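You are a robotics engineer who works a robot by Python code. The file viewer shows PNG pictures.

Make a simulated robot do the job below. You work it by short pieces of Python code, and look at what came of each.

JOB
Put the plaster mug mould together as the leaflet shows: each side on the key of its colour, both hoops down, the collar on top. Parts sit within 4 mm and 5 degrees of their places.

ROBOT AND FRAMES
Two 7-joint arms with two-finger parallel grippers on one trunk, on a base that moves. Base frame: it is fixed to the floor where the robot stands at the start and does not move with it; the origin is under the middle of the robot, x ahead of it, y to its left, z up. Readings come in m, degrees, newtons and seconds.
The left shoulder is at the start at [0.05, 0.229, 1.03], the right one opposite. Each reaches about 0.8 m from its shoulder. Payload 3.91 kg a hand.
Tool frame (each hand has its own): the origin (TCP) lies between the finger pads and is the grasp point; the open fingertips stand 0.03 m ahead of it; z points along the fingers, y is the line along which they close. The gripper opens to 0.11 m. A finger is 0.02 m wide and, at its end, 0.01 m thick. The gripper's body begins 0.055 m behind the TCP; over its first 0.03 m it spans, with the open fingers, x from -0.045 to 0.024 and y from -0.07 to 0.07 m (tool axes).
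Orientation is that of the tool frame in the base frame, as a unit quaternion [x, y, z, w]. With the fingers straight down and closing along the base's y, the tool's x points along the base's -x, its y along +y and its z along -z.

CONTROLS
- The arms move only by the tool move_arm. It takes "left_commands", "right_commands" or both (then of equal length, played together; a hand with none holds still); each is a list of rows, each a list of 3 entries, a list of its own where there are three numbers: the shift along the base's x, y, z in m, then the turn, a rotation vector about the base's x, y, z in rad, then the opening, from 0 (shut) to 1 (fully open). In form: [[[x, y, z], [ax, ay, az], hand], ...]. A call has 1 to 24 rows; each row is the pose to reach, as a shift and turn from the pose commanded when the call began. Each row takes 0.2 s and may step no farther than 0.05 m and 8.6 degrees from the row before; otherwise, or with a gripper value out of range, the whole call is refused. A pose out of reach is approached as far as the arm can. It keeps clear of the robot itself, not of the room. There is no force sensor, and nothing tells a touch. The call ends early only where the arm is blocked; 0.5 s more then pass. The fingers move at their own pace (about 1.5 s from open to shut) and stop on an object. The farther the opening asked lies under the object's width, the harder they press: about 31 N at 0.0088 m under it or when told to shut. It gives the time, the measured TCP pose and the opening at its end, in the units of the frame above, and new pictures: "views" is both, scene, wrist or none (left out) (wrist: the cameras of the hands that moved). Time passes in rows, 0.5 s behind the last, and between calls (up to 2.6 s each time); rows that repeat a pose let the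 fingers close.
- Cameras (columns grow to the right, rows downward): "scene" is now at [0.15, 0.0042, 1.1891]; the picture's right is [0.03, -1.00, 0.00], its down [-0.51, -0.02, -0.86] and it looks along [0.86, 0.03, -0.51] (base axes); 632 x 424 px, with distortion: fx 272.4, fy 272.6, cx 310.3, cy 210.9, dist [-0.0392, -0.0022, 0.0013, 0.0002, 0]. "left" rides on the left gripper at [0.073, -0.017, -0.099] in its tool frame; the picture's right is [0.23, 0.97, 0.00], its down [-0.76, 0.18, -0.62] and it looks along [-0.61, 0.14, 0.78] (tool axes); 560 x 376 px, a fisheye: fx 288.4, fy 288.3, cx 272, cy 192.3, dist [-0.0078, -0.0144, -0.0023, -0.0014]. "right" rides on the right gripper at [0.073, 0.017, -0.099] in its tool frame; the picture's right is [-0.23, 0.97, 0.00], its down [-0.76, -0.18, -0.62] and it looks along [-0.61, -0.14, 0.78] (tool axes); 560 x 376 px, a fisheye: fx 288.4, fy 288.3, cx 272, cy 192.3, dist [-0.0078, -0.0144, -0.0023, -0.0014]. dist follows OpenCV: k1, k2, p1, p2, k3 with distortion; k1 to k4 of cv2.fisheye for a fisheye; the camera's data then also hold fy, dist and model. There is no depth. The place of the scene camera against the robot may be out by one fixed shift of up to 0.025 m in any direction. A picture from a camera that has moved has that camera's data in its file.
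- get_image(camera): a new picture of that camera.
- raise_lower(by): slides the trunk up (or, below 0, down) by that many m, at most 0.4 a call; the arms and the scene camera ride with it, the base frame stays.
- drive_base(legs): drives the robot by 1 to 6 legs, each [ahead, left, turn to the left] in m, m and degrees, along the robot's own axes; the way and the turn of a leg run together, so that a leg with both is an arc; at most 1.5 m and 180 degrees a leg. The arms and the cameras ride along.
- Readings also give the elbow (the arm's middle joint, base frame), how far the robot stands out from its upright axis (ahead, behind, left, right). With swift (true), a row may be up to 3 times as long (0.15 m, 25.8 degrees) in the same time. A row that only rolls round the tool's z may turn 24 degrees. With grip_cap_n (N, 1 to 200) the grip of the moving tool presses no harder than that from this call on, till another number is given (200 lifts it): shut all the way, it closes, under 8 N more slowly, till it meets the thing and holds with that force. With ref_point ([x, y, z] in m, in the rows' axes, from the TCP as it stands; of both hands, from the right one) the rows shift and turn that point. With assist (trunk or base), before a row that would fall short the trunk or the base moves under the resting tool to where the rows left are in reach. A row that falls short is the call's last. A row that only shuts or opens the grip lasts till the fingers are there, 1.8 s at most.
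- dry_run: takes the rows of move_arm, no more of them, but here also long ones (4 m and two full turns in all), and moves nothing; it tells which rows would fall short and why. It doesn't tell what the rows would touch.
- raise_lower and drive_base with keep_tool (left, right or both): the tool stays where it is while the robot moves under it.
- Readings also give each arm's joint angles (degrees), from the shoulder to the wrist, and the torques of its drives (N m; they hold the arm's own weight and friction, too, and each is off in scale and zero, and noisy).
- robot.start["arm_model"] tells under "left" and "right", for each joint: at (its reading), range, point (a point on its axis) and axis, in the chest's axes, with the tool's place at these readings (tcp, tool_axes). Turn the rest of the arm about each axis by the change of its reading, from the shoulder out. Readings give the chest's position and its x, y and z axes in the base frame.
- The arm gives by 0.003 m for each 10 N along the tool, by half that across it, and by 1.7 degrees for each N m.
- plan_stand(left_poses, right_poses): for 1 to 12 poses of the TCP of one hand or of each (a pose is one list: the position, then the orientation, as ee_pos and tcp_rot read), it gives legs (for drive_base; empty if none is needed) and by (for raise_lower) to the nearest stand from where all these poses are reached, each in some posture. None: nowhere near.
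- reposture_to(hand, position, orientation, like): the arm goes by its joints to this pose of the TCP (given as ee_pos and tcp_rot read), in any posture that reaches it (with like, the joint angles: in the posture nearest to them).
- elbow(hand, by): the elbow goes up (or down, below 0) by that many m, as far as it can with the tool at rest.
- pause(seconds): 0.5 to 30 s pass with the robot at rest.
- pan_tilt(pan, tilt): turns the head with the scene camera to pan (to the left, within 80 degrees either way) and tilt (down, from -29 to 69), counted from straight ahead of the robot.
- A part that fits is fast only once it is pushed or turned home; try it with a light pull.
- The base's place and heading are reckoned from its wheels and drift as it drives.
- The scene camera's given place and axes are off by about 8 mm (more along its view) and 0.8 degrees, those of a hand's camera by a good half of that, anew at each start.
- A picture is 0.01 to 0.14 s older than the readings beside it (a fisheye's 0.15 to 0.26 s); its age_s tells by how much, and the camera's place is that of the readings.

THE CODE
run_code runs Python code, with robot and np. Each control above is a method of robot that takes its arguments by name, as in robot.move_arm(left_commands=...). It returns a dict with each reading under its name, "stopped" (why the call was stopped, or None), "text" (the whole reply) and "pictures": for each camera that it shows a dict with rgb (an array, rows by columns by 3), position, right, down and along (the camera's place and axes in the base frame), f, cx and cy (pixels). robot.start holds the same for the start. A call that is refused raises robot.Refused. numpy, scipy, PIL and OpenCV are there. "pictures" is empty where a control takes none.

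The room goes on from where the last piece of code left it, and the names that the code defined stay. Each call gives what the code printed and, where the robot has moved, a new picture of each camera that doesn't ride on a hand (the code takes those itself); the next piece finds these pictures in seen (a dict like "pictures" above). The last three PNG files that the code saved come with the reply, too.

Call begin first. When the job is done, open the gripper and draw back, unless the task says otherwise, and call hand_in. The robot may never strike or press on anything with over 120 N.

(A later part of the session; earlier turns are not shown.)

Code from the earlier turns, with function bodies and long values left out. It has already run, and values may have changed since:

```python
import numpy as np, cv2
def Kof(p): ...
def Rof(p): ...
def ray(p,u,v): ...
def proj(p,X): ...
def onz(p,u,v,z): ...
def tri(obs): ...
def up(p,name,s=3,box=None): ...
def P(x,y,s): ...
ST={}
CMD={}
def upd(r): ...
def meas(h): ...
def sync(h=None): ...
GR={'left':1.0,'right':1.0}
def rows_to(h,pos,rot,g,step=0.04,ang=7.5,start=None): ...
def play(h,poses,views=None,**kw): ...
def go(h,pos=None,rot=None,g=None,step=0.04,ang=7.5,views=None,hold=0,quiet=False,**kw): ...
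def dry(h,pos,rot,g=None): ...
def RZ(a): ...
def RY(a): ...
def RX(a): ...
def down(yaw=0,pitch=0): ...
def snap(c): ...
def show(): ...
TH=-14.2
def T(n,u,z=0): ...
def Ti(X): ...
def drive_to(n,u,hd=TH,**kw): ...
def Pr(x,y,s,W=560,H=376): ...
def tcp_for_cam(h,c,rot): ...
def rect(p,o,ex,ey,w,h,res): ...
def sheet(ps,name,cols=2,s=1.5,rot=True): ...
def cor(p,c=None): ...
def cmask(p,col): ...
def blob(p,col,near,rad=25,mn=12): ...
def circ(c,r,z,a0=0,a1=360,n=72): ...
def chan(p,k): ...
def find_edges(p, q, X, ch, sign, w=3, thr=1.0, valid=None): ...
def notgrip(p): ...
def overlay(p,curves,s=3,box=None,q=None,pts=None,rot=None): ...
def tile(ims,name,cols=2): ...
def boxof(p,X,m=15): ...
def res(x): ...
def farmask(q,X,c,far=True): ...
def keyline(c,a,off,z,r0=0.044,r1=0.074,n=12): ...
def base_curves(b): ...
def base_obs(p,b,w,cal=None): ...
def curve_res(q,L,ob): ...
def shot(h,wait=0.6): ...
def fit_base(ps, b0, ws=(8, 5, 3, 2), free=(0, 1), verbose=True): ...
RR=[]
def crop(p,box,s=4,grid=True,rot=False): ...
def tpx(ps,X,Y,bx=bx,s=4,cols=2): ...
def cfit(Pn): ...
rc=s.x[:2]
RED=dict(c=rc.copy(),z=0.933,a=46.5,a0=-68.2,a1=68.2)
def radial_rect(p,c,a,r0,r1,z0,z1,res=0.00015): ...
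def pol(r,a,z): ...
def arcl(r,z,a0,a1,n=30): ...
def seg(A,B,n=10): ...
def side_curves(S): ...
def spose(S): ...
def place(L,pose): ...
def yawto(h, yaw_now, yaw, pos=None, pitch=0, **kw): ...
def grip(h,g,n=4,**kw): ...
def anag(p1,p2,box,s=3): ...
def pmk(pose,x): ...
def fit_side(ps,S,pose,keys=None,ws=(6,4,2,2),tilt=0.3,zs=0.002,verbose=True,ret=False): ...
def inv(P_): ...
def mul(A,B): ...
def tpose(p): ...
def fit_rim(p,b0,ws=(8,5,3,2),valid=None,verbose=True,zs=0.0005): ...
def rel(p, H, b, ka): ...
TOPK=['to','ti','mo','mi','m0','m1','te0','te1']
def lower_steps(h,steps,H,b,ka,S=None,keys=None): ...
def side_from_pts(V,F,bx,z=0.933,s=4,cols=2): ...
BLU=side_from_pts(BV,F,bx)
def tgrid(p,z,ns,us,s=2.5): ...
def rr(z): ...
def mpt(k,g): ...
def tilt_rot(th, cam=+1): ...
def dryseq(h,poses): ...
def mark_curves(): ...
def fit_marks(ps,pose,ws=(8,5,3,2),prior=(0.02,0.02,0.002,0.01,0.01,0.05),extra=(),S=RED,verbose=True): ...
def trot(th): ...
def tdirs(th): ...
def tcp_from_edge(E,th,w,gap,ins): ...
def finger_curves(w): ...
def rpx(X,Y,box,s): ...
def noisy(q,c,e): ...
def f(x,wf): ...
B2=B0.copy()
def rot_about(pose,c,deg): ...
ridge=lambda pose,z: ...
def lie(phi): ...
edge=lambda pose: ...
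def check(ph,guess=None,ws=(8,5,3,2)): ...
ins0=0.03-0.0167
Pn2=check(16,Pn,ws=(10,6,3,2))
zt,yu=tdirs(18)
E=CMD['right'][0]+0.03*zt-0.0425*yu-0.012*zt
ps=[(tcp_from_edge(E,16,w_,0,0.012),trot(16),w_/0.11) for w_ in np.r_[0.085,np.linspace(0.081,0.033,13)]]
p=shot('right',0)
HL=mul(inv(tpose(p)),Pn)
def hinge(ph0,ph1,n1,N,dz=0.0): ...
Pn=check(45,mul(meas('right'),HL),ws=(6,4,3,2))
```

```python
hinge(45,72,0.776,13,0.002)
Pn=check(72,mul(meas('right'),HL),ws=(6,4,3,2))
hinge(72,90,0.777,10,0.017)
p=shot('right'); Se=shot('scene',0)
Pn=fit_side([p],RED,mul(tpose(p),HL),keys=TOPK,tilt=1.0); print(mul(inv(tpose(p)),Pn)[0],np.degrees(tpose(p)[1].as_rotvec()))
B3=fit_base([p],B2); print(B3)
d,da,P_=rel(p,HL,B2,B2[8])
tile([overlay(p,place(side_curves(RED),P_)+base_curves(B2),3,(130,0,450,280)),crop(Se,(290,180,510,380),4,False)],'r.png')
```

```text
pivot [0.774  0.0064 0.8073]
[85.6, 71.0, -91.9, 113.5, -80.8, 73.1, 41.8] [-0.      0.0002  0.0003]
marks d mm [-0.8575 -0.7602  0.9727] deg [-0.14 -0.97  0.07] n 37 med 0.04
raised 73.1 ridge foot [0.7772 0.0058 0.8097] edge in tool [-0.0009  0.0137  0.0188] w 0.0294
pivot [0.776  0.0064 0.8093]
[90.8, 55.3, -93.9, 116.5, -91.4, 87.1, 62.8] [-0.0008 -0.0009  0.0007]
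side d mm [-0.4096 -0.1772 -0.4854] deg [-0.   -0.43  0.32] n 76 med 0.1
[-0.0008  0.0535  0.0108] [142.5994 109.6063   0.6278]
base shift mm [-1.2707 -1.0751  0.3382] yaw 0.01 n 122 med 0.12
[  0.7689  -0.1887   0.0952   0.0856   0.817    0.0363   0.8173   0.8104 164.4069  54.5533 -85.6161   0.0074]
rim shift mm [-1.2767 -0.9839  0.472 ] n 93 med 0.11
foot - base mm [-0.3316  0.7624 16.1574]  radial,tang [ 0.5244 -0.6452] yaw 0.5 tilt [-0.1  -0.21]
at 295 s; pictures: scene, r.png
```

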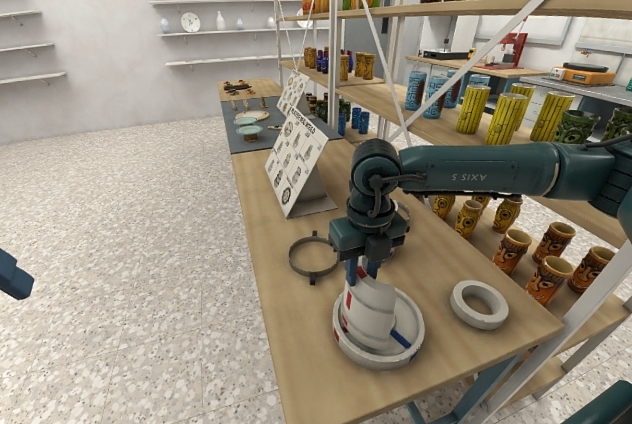

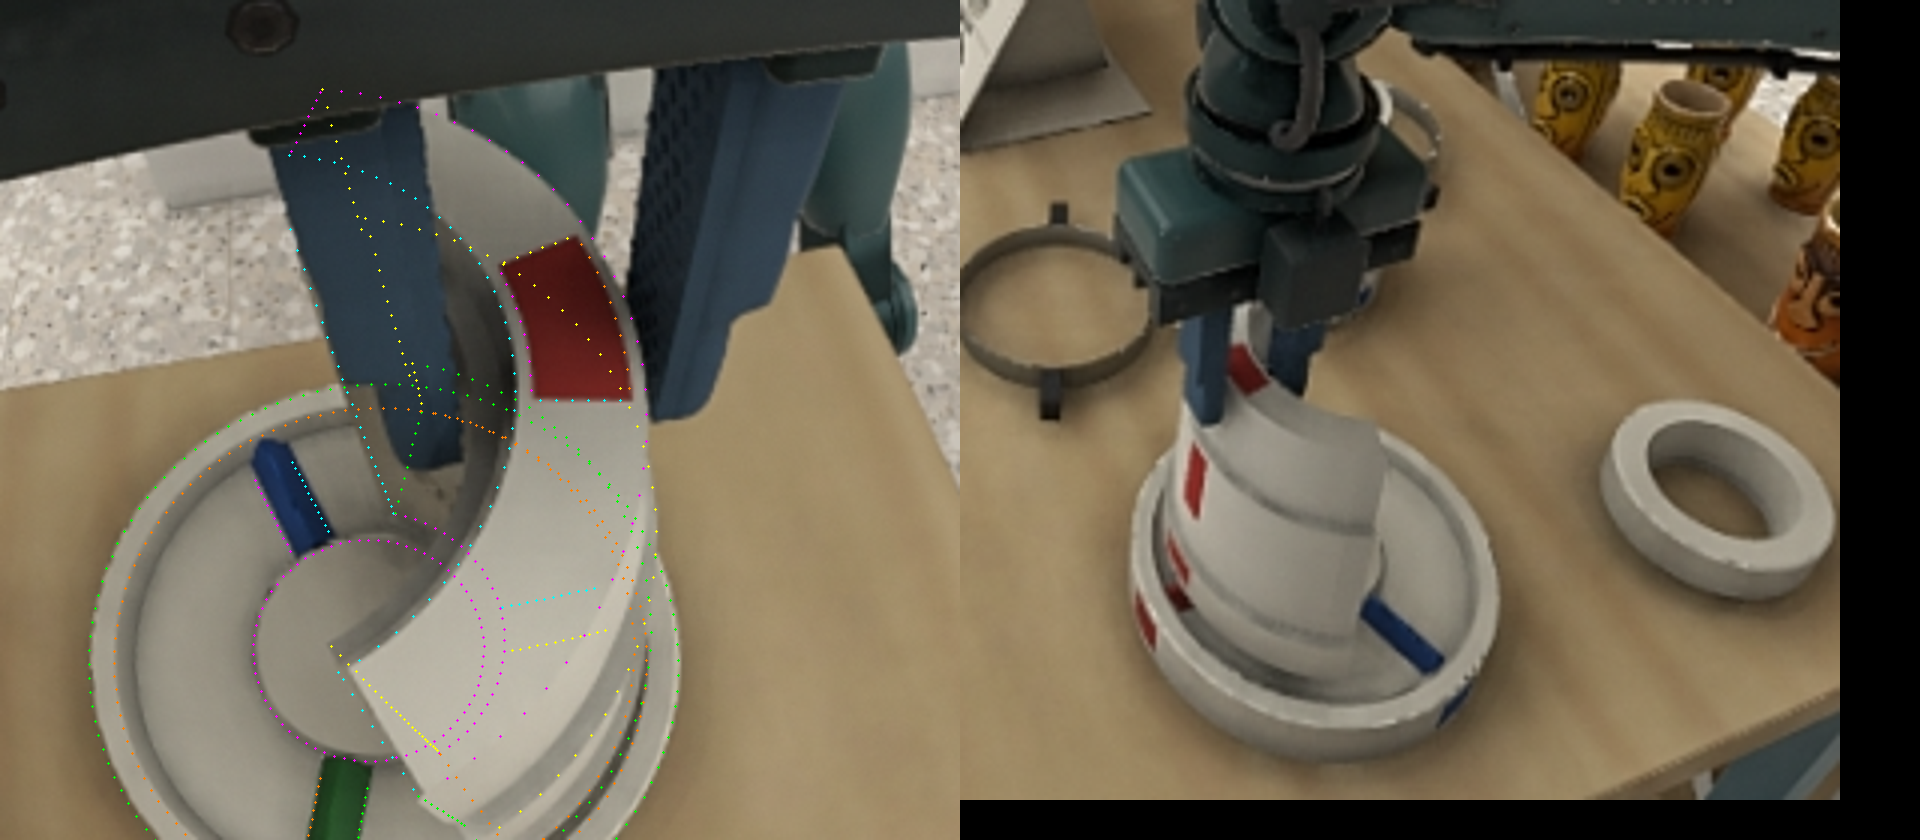

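```python
go('right',CMD['right'][0]-[d[0],d[1],0.003],RZ(-0.4)*CMD['right'][1],step=0.003)
o=lower_steps('right',[0.005,0.004,0.003,0.002,0.002,0.0015],HL,B2,B2[8],RED)
Se=shot('scene',0)
tile([overlay(o[-1],place(side_curves(RED),mul(tpose(o[-1]),HL)),3,(130,0,450,280)),crop(Se,(290,180,510,380),4,False)],'r.png')
```

```text
right at [ 0.715  -0.1745  0.9819] err mm [-2.0906  0.1512 -1.2739] rot err [ 0.07 -0.06  0.41] w 0.0294 t 295.5
cmd z 0.9782 meas 0.9797 foot-base [-0.  -0.6  8.7] rim [-1.  -0.3 -0. ] slip [-0.3 -0.1 -0.5] [12.28, 0.34, 11.59, -0.44] 0.0294
cmd z 0.9742 meas 0.9742 foot-base [-0.4 -1.1  4.3] rim [-0.4 -0.1  0.7] slip [-0.3 -0.1 -0.4] [11.65, 0.21, 11.56, -0.55] 0.0294
cmd z 0.9712 meas 0.9709 foot-base [-0.2 -0.8  1.7] rim [ 0.1 -1.6 -0.2] slip [-0.4 -0.1 -0.5] [12.22, 0.54, 11.28, -0.41] 0.0294
cmd z 0.9692 meas 0.9708 foot-base [0.  0.1 0.3] rim [-1.3 -0.6  1. ] slip [-0.3 -0.1 -0.4] [11.1, 1.27, 10.72, 0.14] 0.0294
cmd z 0.9672 meas 0.9702 foot-base [ 0.1  0.6 -0.4] rim [-1.2 -0.5  0.7] slip [-0.3 -0.1 -0.5] [9.21, 0.65, 8.05, 0.18] 0.0294
cmd z 0.9657 meas 0.9701 foot-base [ 0.1  0.6 -0.4] rim [-1.2 -0.5  0.8] slip [-0.3 -0.1 -0.5] [8.02, 0.33, 6.91, 0.16] 0.0294
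at 303 s; pictures: scene, r.png
```

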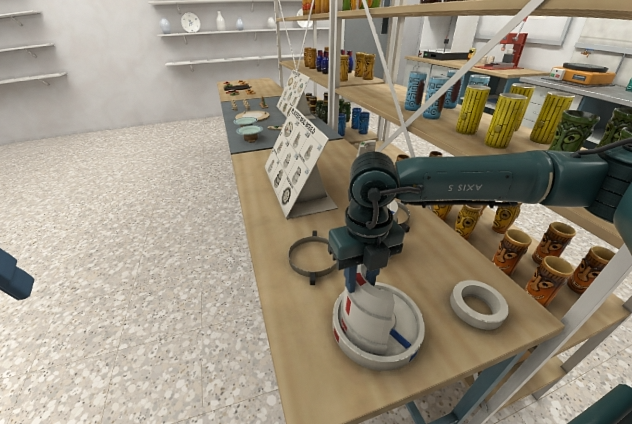

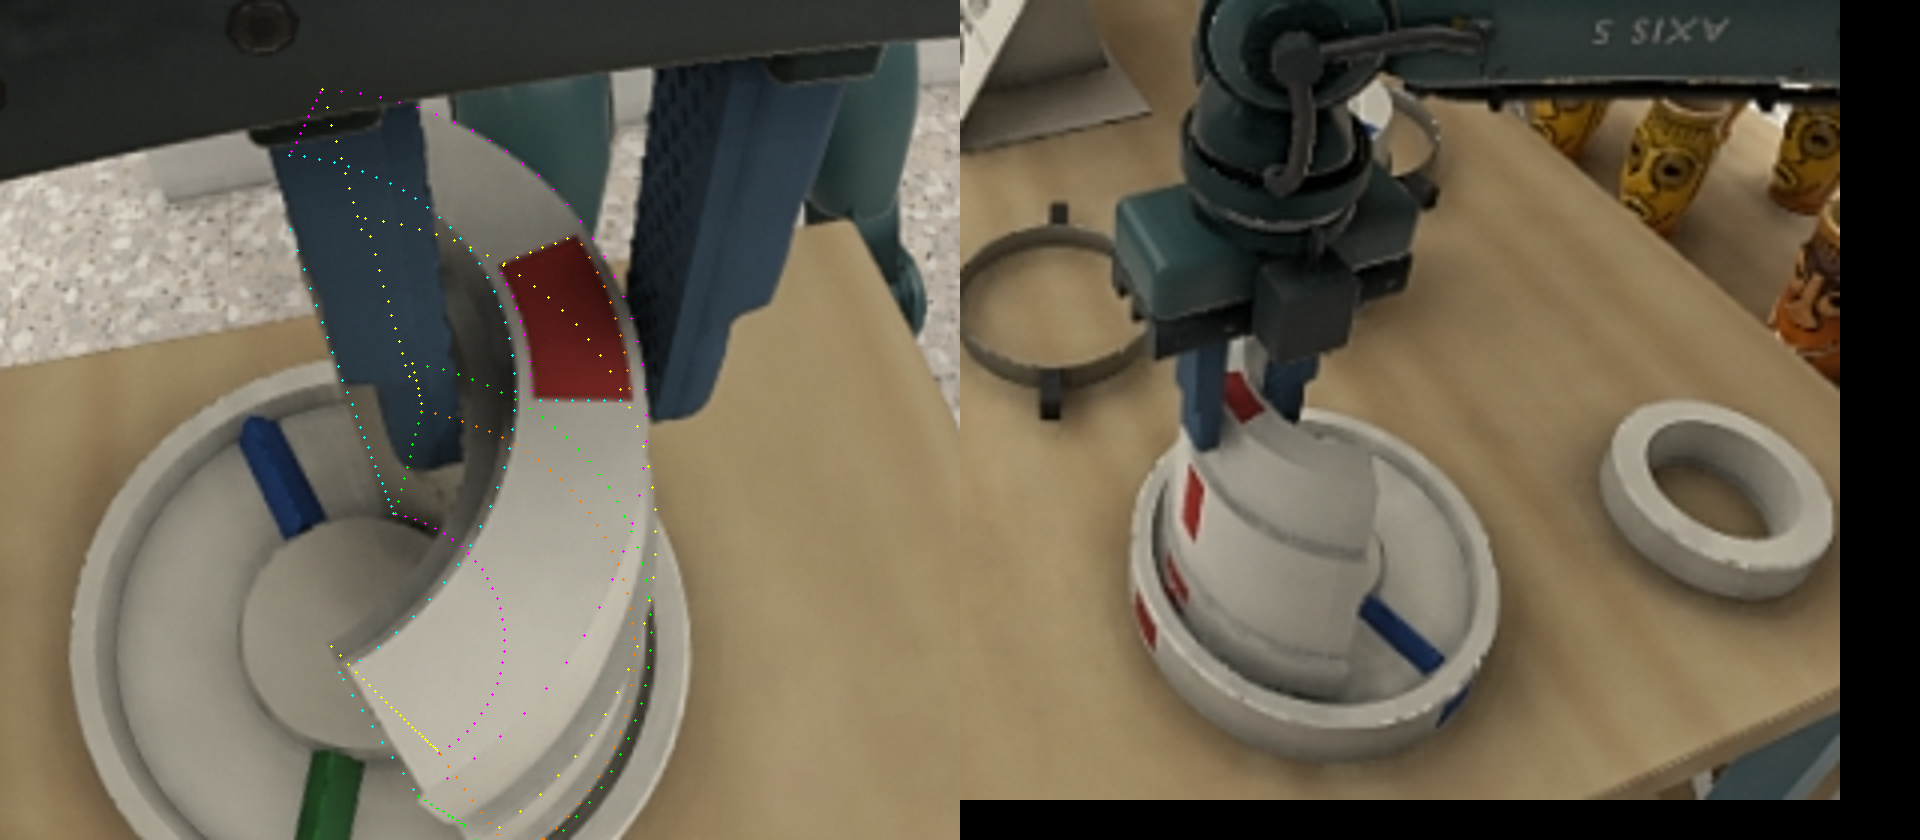

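```python
go('right',CMD['right'][0]+[0,0,0.003],quiet=True)
grip('right',0.035/0.11,4); grip('right',0.058/0.11,3)
go('right',CMD['right'][0]+[0,0,0.05],step=0.015)
p2=shot('right')
def seat(p,S,b,ka,ztop=0.960):
    b=fit_base([p],b,verbose=False); SP=dict(S,c=b[:2].copy(),z=b[7]+0.15,a=ka)
    print('against its place:',end=' '); return b,SP,fit_side([p],SP,spose(SP),keys=TOPK,tilt=0.01,zs=0.001)
b_,SP,ps_=seat(p2,RED,B3,B3[8])
overlay(p2,place(side_curves(SP),spose(SP))+base_curves(b_),3,(130,0,450,280)).save('r.png')
yw=TH-90
go('right',T(0.78,0.02,1.06),down(yw))
BLU['z']=0.929
gp=np.r_[BLU['c'],0.926]+pol(0.0543,BLU['a']+15,0); print(Ti(gp))
dryseq('right',[(gp+[0,0,.13],down(-160)),(gp,down(-160))])
```

```text
width 0.0349
width 0.0574
right at [ 0.7165 -0.174   1.0186] err mm [-0.5906  0.6512 -0.0739] rot err [0.02 0.19 0.25] w 0.0574 t 307.3
against its place: side d mm [ 0.1243 -1.7094 -3.1471] deg [ 0.   -0.    0.39] n 81 med 0.17
right at [ 0.7605 -0.1721  1.061 ] err mm [-0.5735 -0.1491  1.    ] rot err [ 0.32 -0.04  0.23] w 0.0574 t 308.8
[0.9397 0.2003 0.926 ]
every row is in reach
at 309 s; pictures: scene, r.png
```

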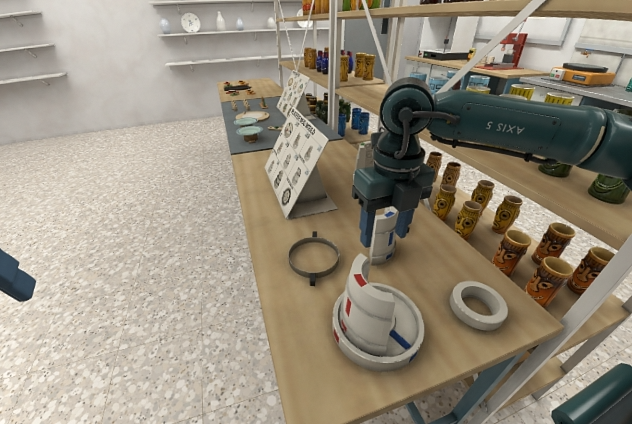

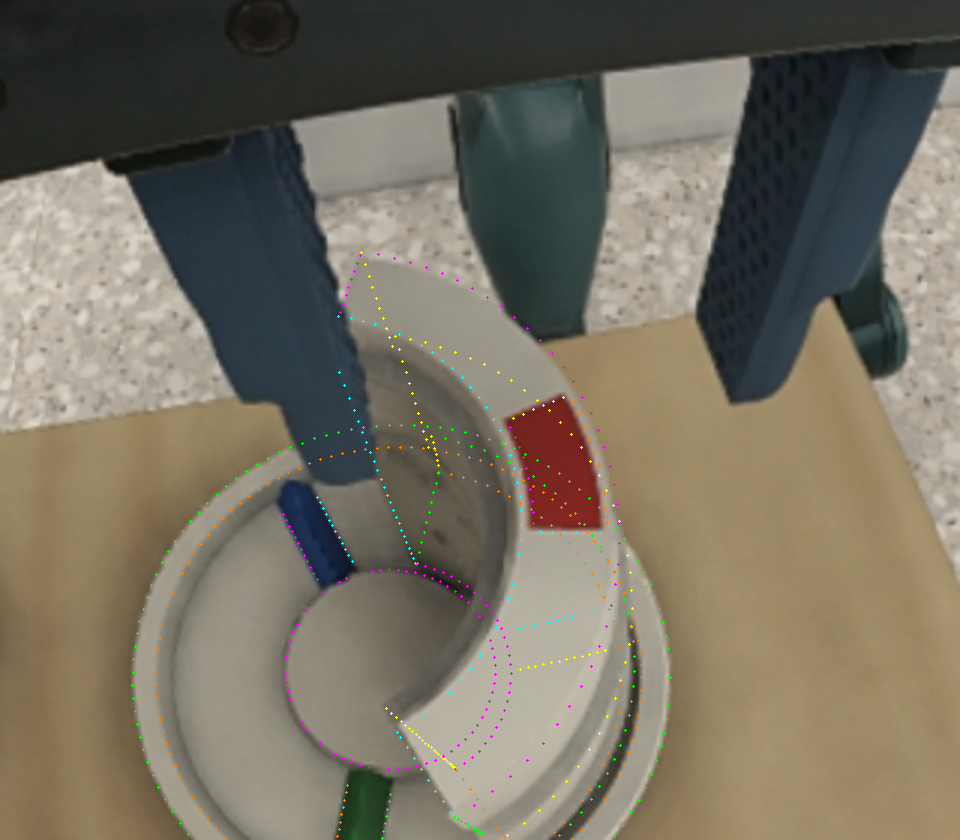

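```python
V=[RR[i] for i in(0,2,3,4)]
Fr=dict(o1=[(663,321),(894,180),(27,1390),(1036,1556)],o0=[(428,763),(1420,660),(731,1450),(1548,1133)],i1=[(588,388),(948,281),(125,1425),(1118,1524)],i0=[(423,712),(1338,625),(635,1469),(1488,1226)],
mo1=[(743,563),(1284,211),(298,1197),(1043,1277)],mo0=[(672,661),(1416,349),(498,1216),(1172,1154)],mi1=[(672,563),(1236,281),(314,1277),(1115,1314)],mi0=[(622,645),(1340,386),(468,1292),(1216,1221)])
Q={k:tri([tpx(V,*a,bx=(160,0,360,200)) for a in v]) for k,v in Fr.items()}
for k,(X,e) in Q.items(): print(k,'r %.4f a %.1f z %.4f'%(np.linalg.norm(X[:2]-rc),np.degrees(np.arctan2(*(X[:2]-rc)[::-1])),X[2]),e.max().round(4))
BV=[]
go('right',T(0.92,0.17,1.06),down(-130),g=0.062/0.11,step=0.03); go('right',T(0.92,0.17,1.0)); BV.append(shot('right'))
go('right',gp+[0,0,.06],down(-160),step=0.02); BV.append(shot('right')); yw=-160; show()
bx=(150,0,370,220); tile([crop(p,bx) for p in BV],'r.png')
```

```text
o1 r 0.0652 a 114.2 z 0.9297 0.0011
o0 r 0.0659 a -21.3 z 0.9292 0.0011
i1 r 0.0474 a 113.5 z 0.9289 0.0014
i0 r 0.0483 a -20.6 z 0.9289 0.002
mo1 r 0.0637 a 60.0 z 0.9297 0.0011
mo0 r 0.0638 a 32.7 z 0.9296 0.001
mi1 r 0.0503 a 59.9 z 0.9297 0.001
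mi0 r 0.0506 a 32.7 z 0.9302 0.0008
right at [ 0.9327 -0.0603  1.0606] err mm [-0.892   0.5771  0.6   ] rot err [-0.19  0.42  0.31] w 0.0618 t 310.7
right at [ 0.9332 -0.0614  0.9994] err mm [-0.392  -0.5229 -0.6   ] rot err [ 0.26 -0.01  0.05] w 0.0618 t 311.9
right at [ 0.9583 -0.0363  0.9869] err mm [-1.801   0.0596  0.9   ] rot err [ 0.15 -0.21  0.28] w 0.0618 t 314.0
time_s 314.6
left_ee_pos [0.272, -0.128, 1.1803]
left_tcp_rot [-0.615, 0.778, 0.08, 0.104]
left_grip_width 0.1099
left_joint angles [110.8, 60.4, -75.1, 128.7, 105.1, -103.5, 70.6]
left_elbow [-0.0213, -0.2016, 1.2603]
right_ee_pos [0.9585, -0.0365, 0.987]
right_tcp_rot [0.984, 0.176, 0.002, -0.001]
right_grip_width 0.0618
right_joint angles [88.7, 41.6, -92.0, 44.3, -88.8, 87.2, 59.1]
right_elbow [0.8827, -0.3268, 1.1907]
robot x, y, heading [0.4075, -0.5176, 76.8]
stands out [0.656, 0.295, 0.552, 0.522]
chest position [0.407, -0.517, 1.1966]
trunk travel left (down, up) [-0.414, 0.089]
head pan, tilt [-20.0, 35.0]
at 315 s; pictures: scene, r.png
```

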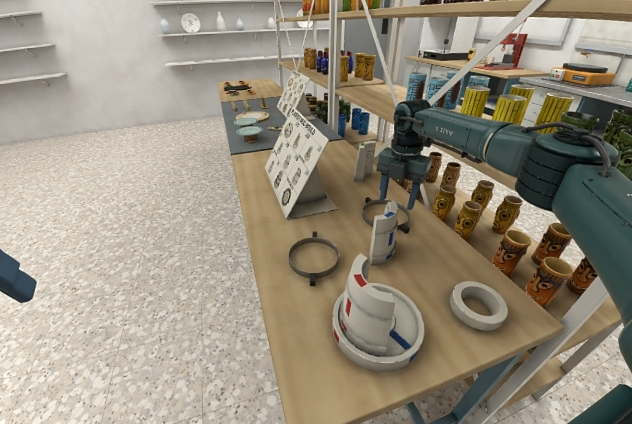

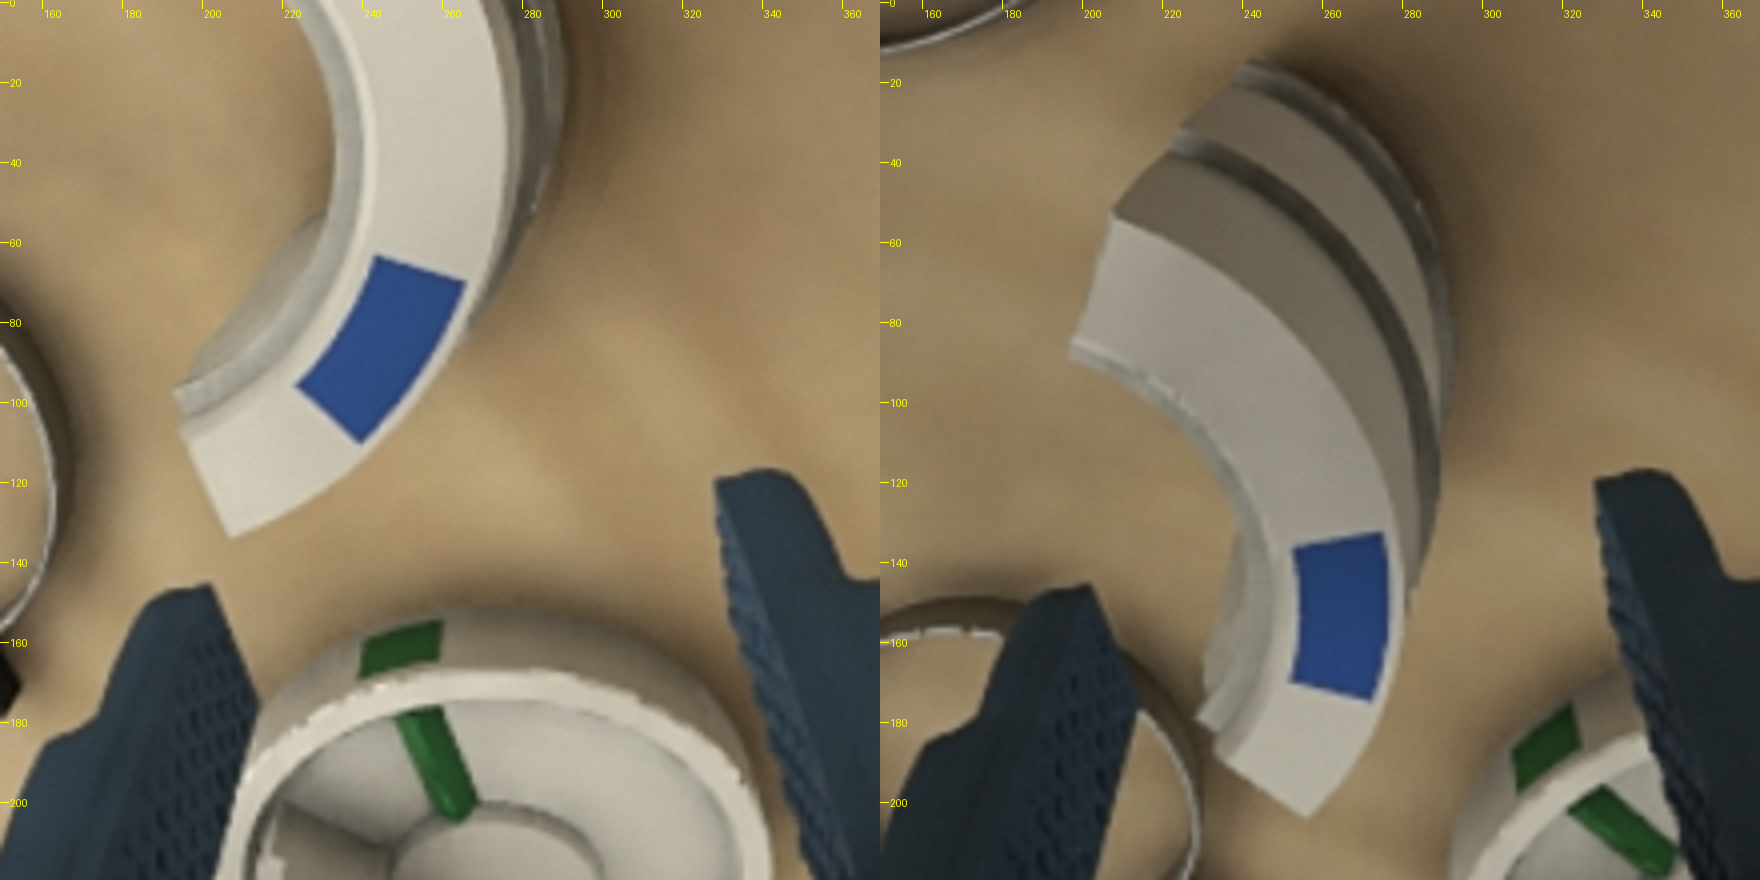

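```python
F=dict(o0=[(231,539),(1307,818)],i0=[(184,440),(1217,757)],o1=[(1113,212)],i1=[(1073,336)],mo0=[(361,445),(1372,701)],mi0=[(295,385),(1291,681)],mo1=[(467,282),(1383,531)],mi1=[(375,254),(1292,548)])
Bn=side_from_pts(BV,F,bx,z=0.9295); BLU.update(c=Bn['c'],a=Bn['a'],z=0.9295)
am=BLU['a']+15; gp=np.r_[BLU['c'],0.9255]+pol(0.0543,am,0); yw=am-90; print(yw,Ti(gp))
go('right',gp+[0,0,0.045],down(yw),step=0.015)
p=shot('right'); ps_=fit_side([p],BLU,spose(BLU),keys=TOPK,tilt=0.01,zs=0.0003)
go('right',gp,down(yw),step=0.015)
Pa=shot('right')
ps_=fit_side([Pa],BLU,spose(BLU),keys=TOPK,tilt=0.01,zs=0.0003); H=mul(inv(tpose(Pa)),ps_); print(H[0],H[1].as_euler('xyz',degrees=True))
overlay(Pa,place(side_curves(BLU),ps_),3,(130,0,420,280)).save('r.png')
```

```text
[  0.9368   0.0198   0.9289 -86.2097 -37.6199  69.4862  13.7764] rms 1.1255060347805963
-161.20973297806688 [0.9329 0.2035 0.9255]
right at [ 0.9538 -0.0309  0.9694] err mm [-0.5394  0.6914 -1.1   ] rot err [ 0.04 -0.23  0.21] w 0.0618 t 315.3
side d mm [-2.129   0.5609 -1.2703] deg [ 0.   -0.    0.94] n 113 med 0.49
right at [ 0.9548 -0.0325  0.9255] err mm [ 0.4606 -0.9086  0.    ] rot err [ 0.04 -0.23  0.21] w 0.0618 t 317.0
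side d mm [-2.0455  0.6547 -0.0699] deg [ 0.   -0.    0.64] n 115 med 0.34
[-0.0011 -0.0545 -0.0024] [179.8925   0.0884 104.5229]
at 318 s; pictures: scene, r.png
```

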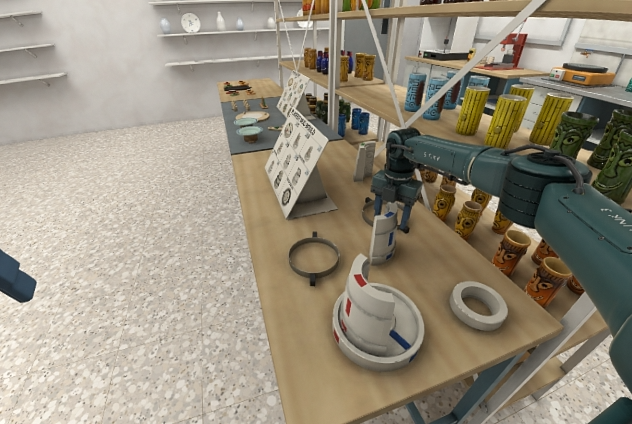

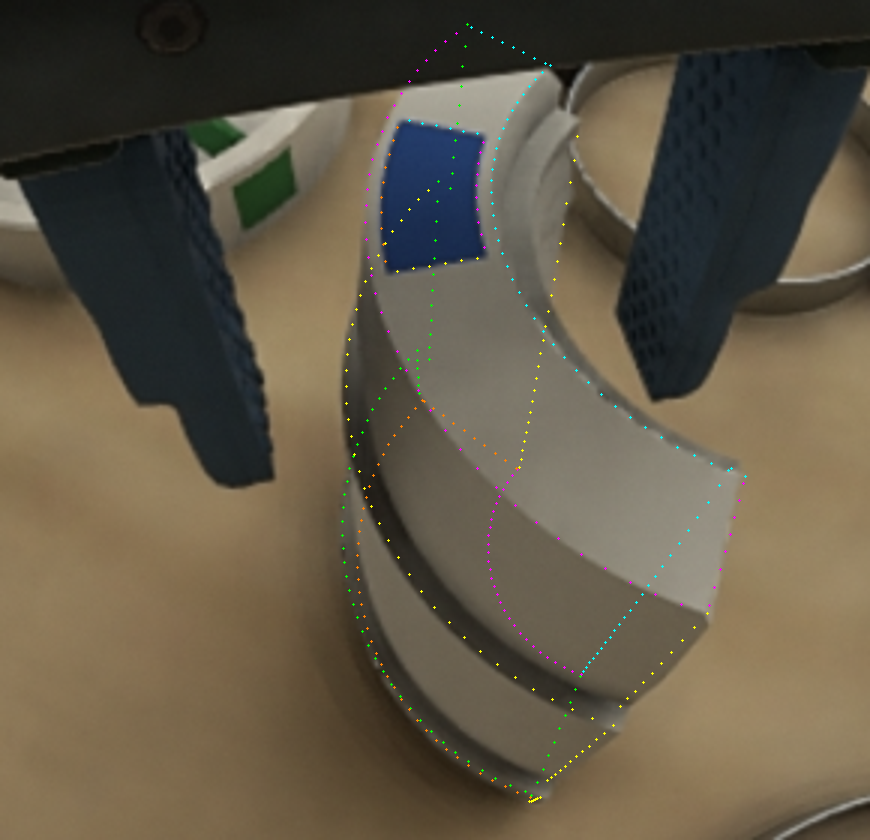

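```python
def foot_poly(S,pose):
    X=np.r_[arcl(0.081,-0.14,S['a0'],S['a1'],40),seg(pol(.081,S['a1'],-.14),pol(.04,S['a1'],-.14),12),arcl(0.04,-0.14,S['a1'],S['a0'],30),seg(pol(.04,S['a0'],-.14),pol(.081,S['a0'],-.14),12)]
    return place([X],pose)[0][:,:2]
def clearance(S,H,path,others):
    m=9
    for pos,rot,_ in path:
        A=foot_poly(S,mul((pos,rot),H))
        for O_ in others:
            Bp=foot_poly(O_,spose(O_)); m=min(m,np.linalg.norm(A[:,None]-Bp[None],axis=2).min())
    return m
grip('right',0.036/0.11,3); grip('right',0.030/0.11,2); grip('right',0.024/0.11,2); grip('right',0.0,4)
Pb=shot('right')
go('right',gp+[0,0,0.02],step=0.007)
Pc=shot('right')
ps_=fit_side([Pb],BLU,ps_,keys=TOPK,tilt=0.01,zs=0.0003); HB=mul(inv(tpose(Pb)),ps_); print(HB[0],HB[1].as_euler('xyz',degrees=True))
anag(Pa,Pc,(130,0,420,280)).save('a.png')
B=B3.copy(); RP=dict(RED,c=B[:2].copy(),z=B[7]+0.15,a=B[8]); kb=B[10]
def tool_for(H,b,ka,dz=0,dr=0,am=0): return mul((np.r_[b[:2],b[7]+0.15+dz]+pol(dr,ka+am,0),RZ(ka)),inv(H))
tq=tool_for(HB,B,kb,0.05,0.03,15); print(Ti(tq[0]))
way=[(gp+[0,0,0.087],CMD['right'][1]),(T(0.935,-0.06,tq[0][2]),tq[1]),tq]
path=[]; st=CMD['right']
for w_ in way: path+=rows_to('right',w_[0],w_[1],0.0,step=0.02,start=st); st=w_
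print('clearance',clearance(BLU,HB,path,[RP]))
```

```text
width 0.0356
width 0.0299
width 0.0284
width 0.0284
right at [ 0.9564 -0.0317  0.9437] err mm [ 2.0606 -0.1086 -1.8   ] rot err [ 0.02 -0.11  0.21] w 0.0284 t 323.2
side d mm [ 0.3137  0.5781 -0.1248] deg [ 0.   -0.   -0.04] n 95 med 0.3
[-0.0008 -0.0537 -0.0023] [179.7456   0.0083 104.6082]
[ 0.8384 -0.0638  1.0082]
clearance 0.0276299345162917
at 324 s; pictures: scene, a.png
```

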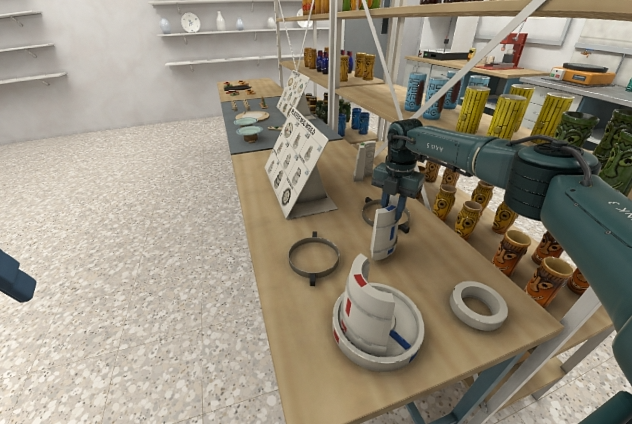

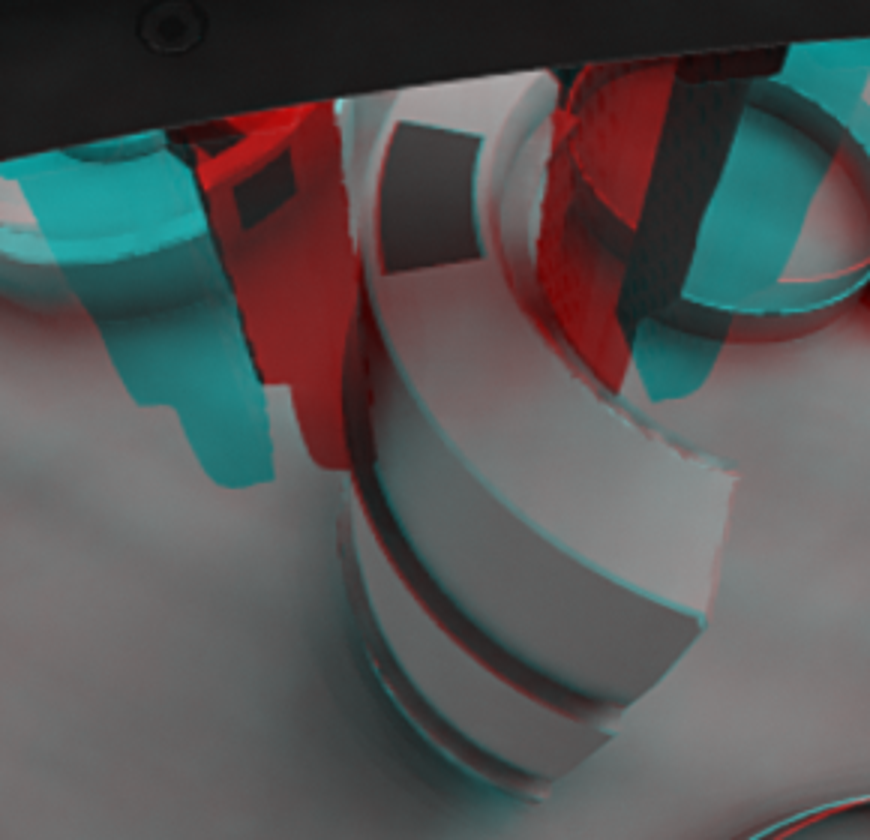

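```python
r=play('right',path); print(ST['right_joint angles'])
p=shot('right'); d,da,P_=rel(p,HB,B,kb); b_=fit_base([p],B); Se=shot('scene',0)
tile([overlay(p,place(side_curves(BLU),P_)[:2]+base_curves(b_)+place(side_curves(RP),spose(RP))[:2],3,(80,0,400,280)),crop(Se,(290,200,510,400),4,False)],'r.png')
```

```text
[88.9, 80.7, -88.5, 129.3, -90.0, 90.5, 106.2]
rim shift mm [-1.0009  1.1335  0.0003] n 44 med 0.1
foot - base mm [  8.6623 -27.1409  50.6159]  radial,tang [27.7237  6.5623] yaw 0.07 tilt [0.18 0.03]
base shift mm [-0.9785  1.0425  0.0215] yaw 0.03 n 60 med 0.11
at 330 s; pictures: scene, r.png
```

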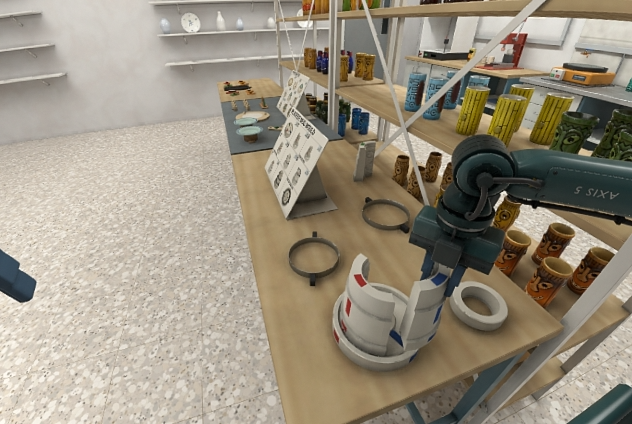

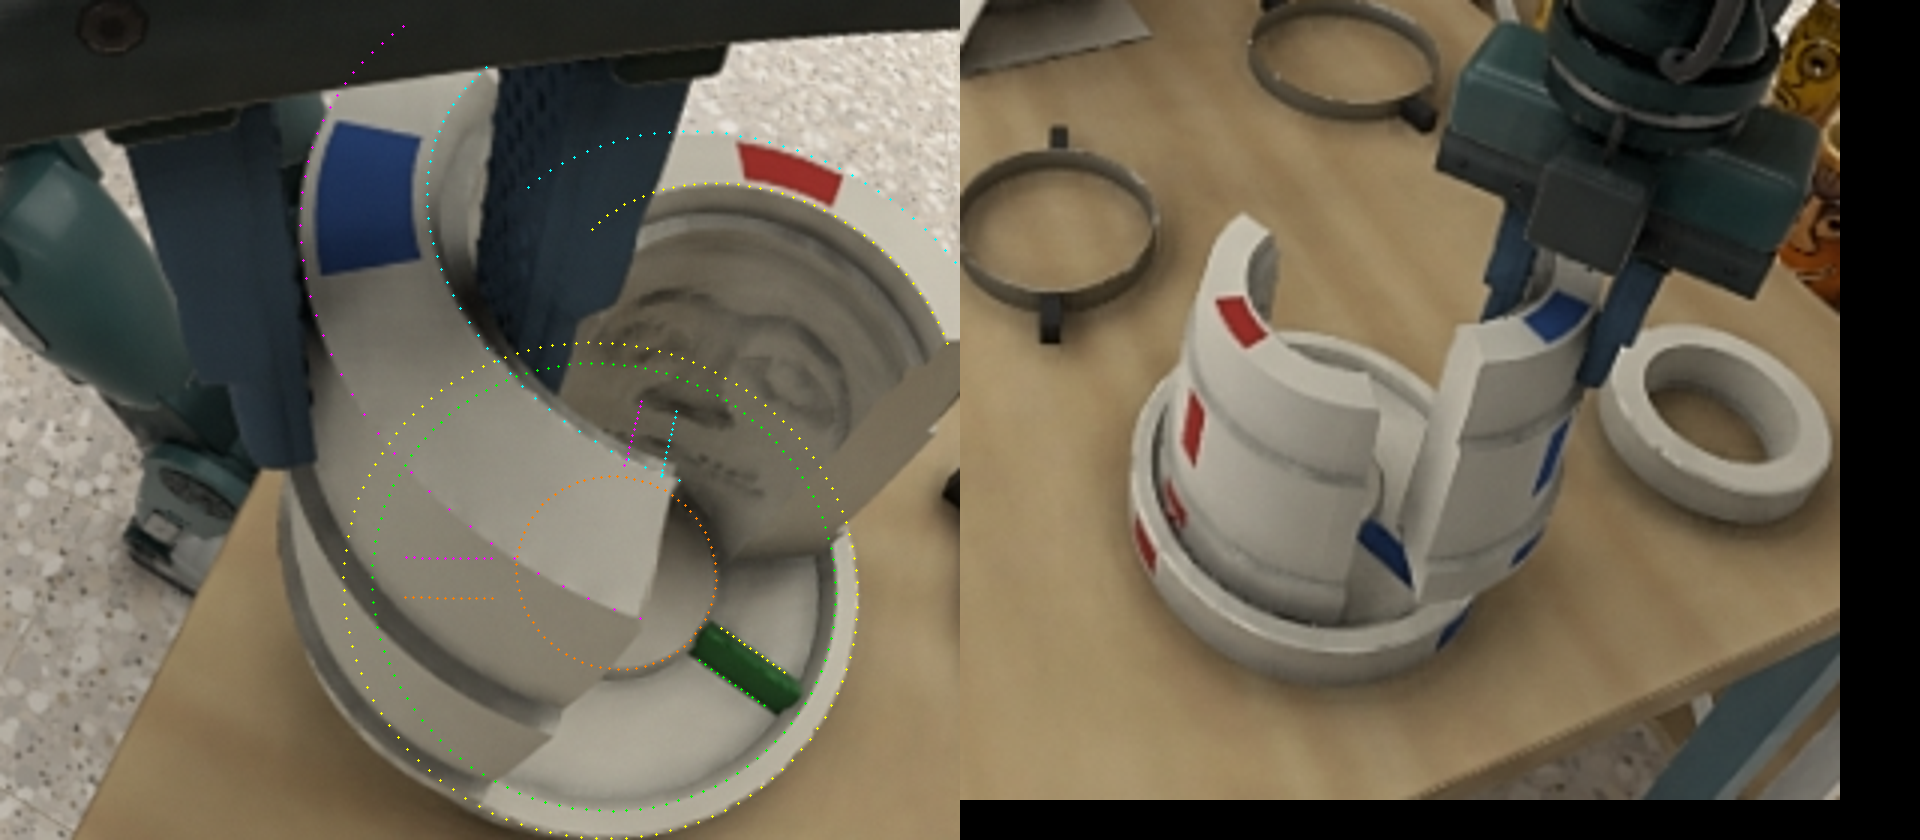

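```python
def servo(h,H,b,ka,want,step=0.006,S=None):
    p=shot(h); b_=fit_base([p],b,verbose=False); P_=mul(tpose(p),H); foot=P_[0]+P_[1].apply([0,0,-0.15])
    d=foot-np.r_[b_[:2],b_[7]]; e=P_[1].apply([1,0,0]); da=(np.degrees(np.arctan2(e[1],e[0]))-ka+180)%360-180
    print('foot-base',(d*1000).round(1),'radial,tang',(RZ(-ka).apply(d)[:2]*1000).round(1),'yaw',round(da,2),'base seen',((b_-b)[[0,1,7]]*1000).round(1))
    if want is not None: go(h,CMD[h][0]+np.array(want)-d,step=step,quiet=True)
    return p,b_,P_
go('right',CMD['right'][0]-[0,0,0.033],step=0.012)
servo('right',HB,B,kb,pol(0.012,kb+15,0.016))
servo('right',HB,B,kb,pol(0.004,kb+15,0.015),step=0.004)
p,b_,P_=servo('right',HB,B,kb,None); Se=shot('scene',0)
tile([overlay(p,place(side_curves(BLU),P_)[:2]+base_curves(b_)+place(side_curves(RP),spose(RP))[:2],3,(80,0,400,280)),crop(Se,(290,200,510,400),4,False)],'r.png')
```

```text
right at [ 0.7969 -0.2657  0.9751] err mm [-0.2785  1.7821 -0.0592] rot err [-0.01  0.14  0.01] w 0.0284 t 330.8
foot-base [  8.2 -25.7  16.7] radial,tang [26.3  6.3] yaw -0.02 base seen [-0.  -0.9 -0. ]
foot-base [  4.3 -11.7  17.4] radial,tang [12.   3.4] yaw 0.1 base seen [ 0.7 -1.1  0. ]
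foot-base [ 1.3 -4.  14.8] radial,tang [4.1 1. ] yaw -0.07 base seen [-0.1  0.  -0.2]
at 335 s; pictures: scene, r.png
```

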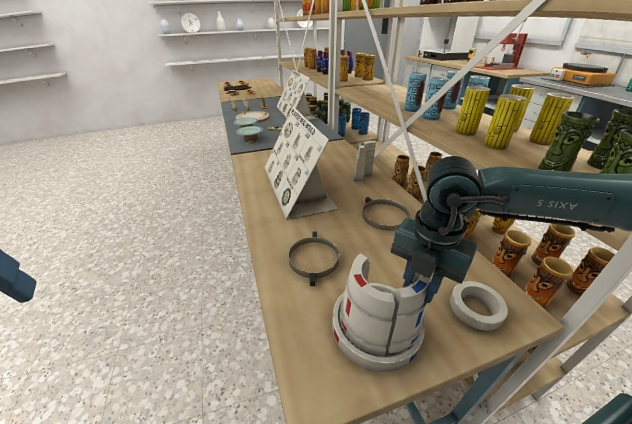

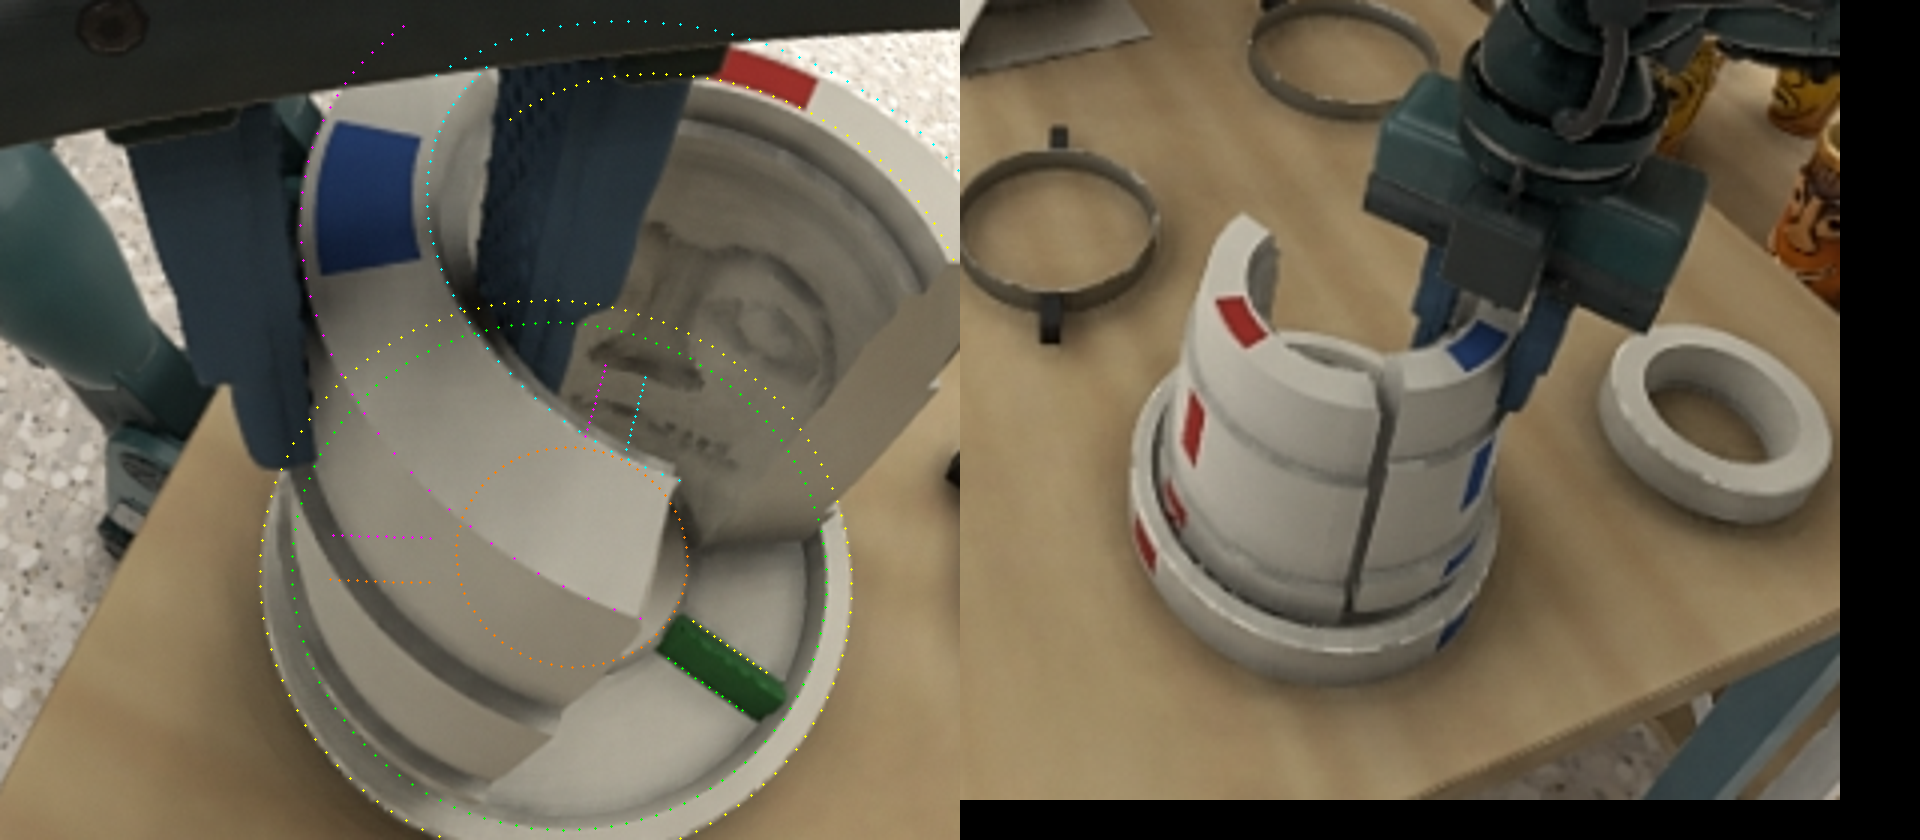

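```python
servo('right',HB,B,kb,pol(0.0007,kb+15,0.012),step=0.003)
servo('right',HB,B,kb,pol(0.0005,kb+15,0.007),step=0.003)
def lower2(h,steps,H,b,ka):
    for dz in steps:
        r=go(h,CMD[h][0]-[0,0,dz],step=0.004,quiet=True)
        print('cmd z %.4f meas %.4f'%(CMD[h][0][2],meas(h)[0][2]),ST[h+'_joint torques'][:3],end=' '); o=servo(h,H,b,ka,None)
        if r['stopped']: break
    return o
p,b_,P_=lower2('right',[0.003,0.003,0.002,0.002],HB,B,kb); Se=shot('scene',0)
tile([anag(Pc,p,(80,0,400,280)),crop(Se,(290,200,510,400),4,False)],'r.png')
```

```text
foot-base [ 1.3 -4.1 15.1] radial,tang [4.2 0.9] yaw -0.08 base seen [ 0.1  0.1 -0.4]
foot-base [ 0.1 -1.  11.3] radial,tang [1. 0.] yaw -0.06 base seen [ 0.3  1.6 -0.1]
cmd z 0.9617 meas 0.9621 [8.47, 1.11, 10.12] foot-base [ 0.8 -0.7  5.2] radial,tang [0.8 0.8] yaw -0.0 base seen [0.1 1.4 0.2]
cmd z 0.9587 meas 0.9609 [8.09, 1.62, 9.88] foot-base [ 0.8 -1.4  1.7] radial,tang [1.4 0.7] yaw 0.01 base seen [-0.3 -0.9 -0. ]
cmd z 0.9567 meas 0.9581 [8.49, 1.7, 10.22] foot-base [ 0.4 -0.6 -0.2] radial,tang [0.6 0.4] yaw -0.06 base seen [1.4 0.7 1.2]
cmd z 0.9547 meas 0.9561 [7.72, 2.34, 9.69] foot-base [ 0.  -0.3 -1.5] radial,tang [ 0.3 -0. ] yaw 0.09 base seen [ 2.   0.1 -1. ]
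at 342 s; pictures: scene, r.png
```

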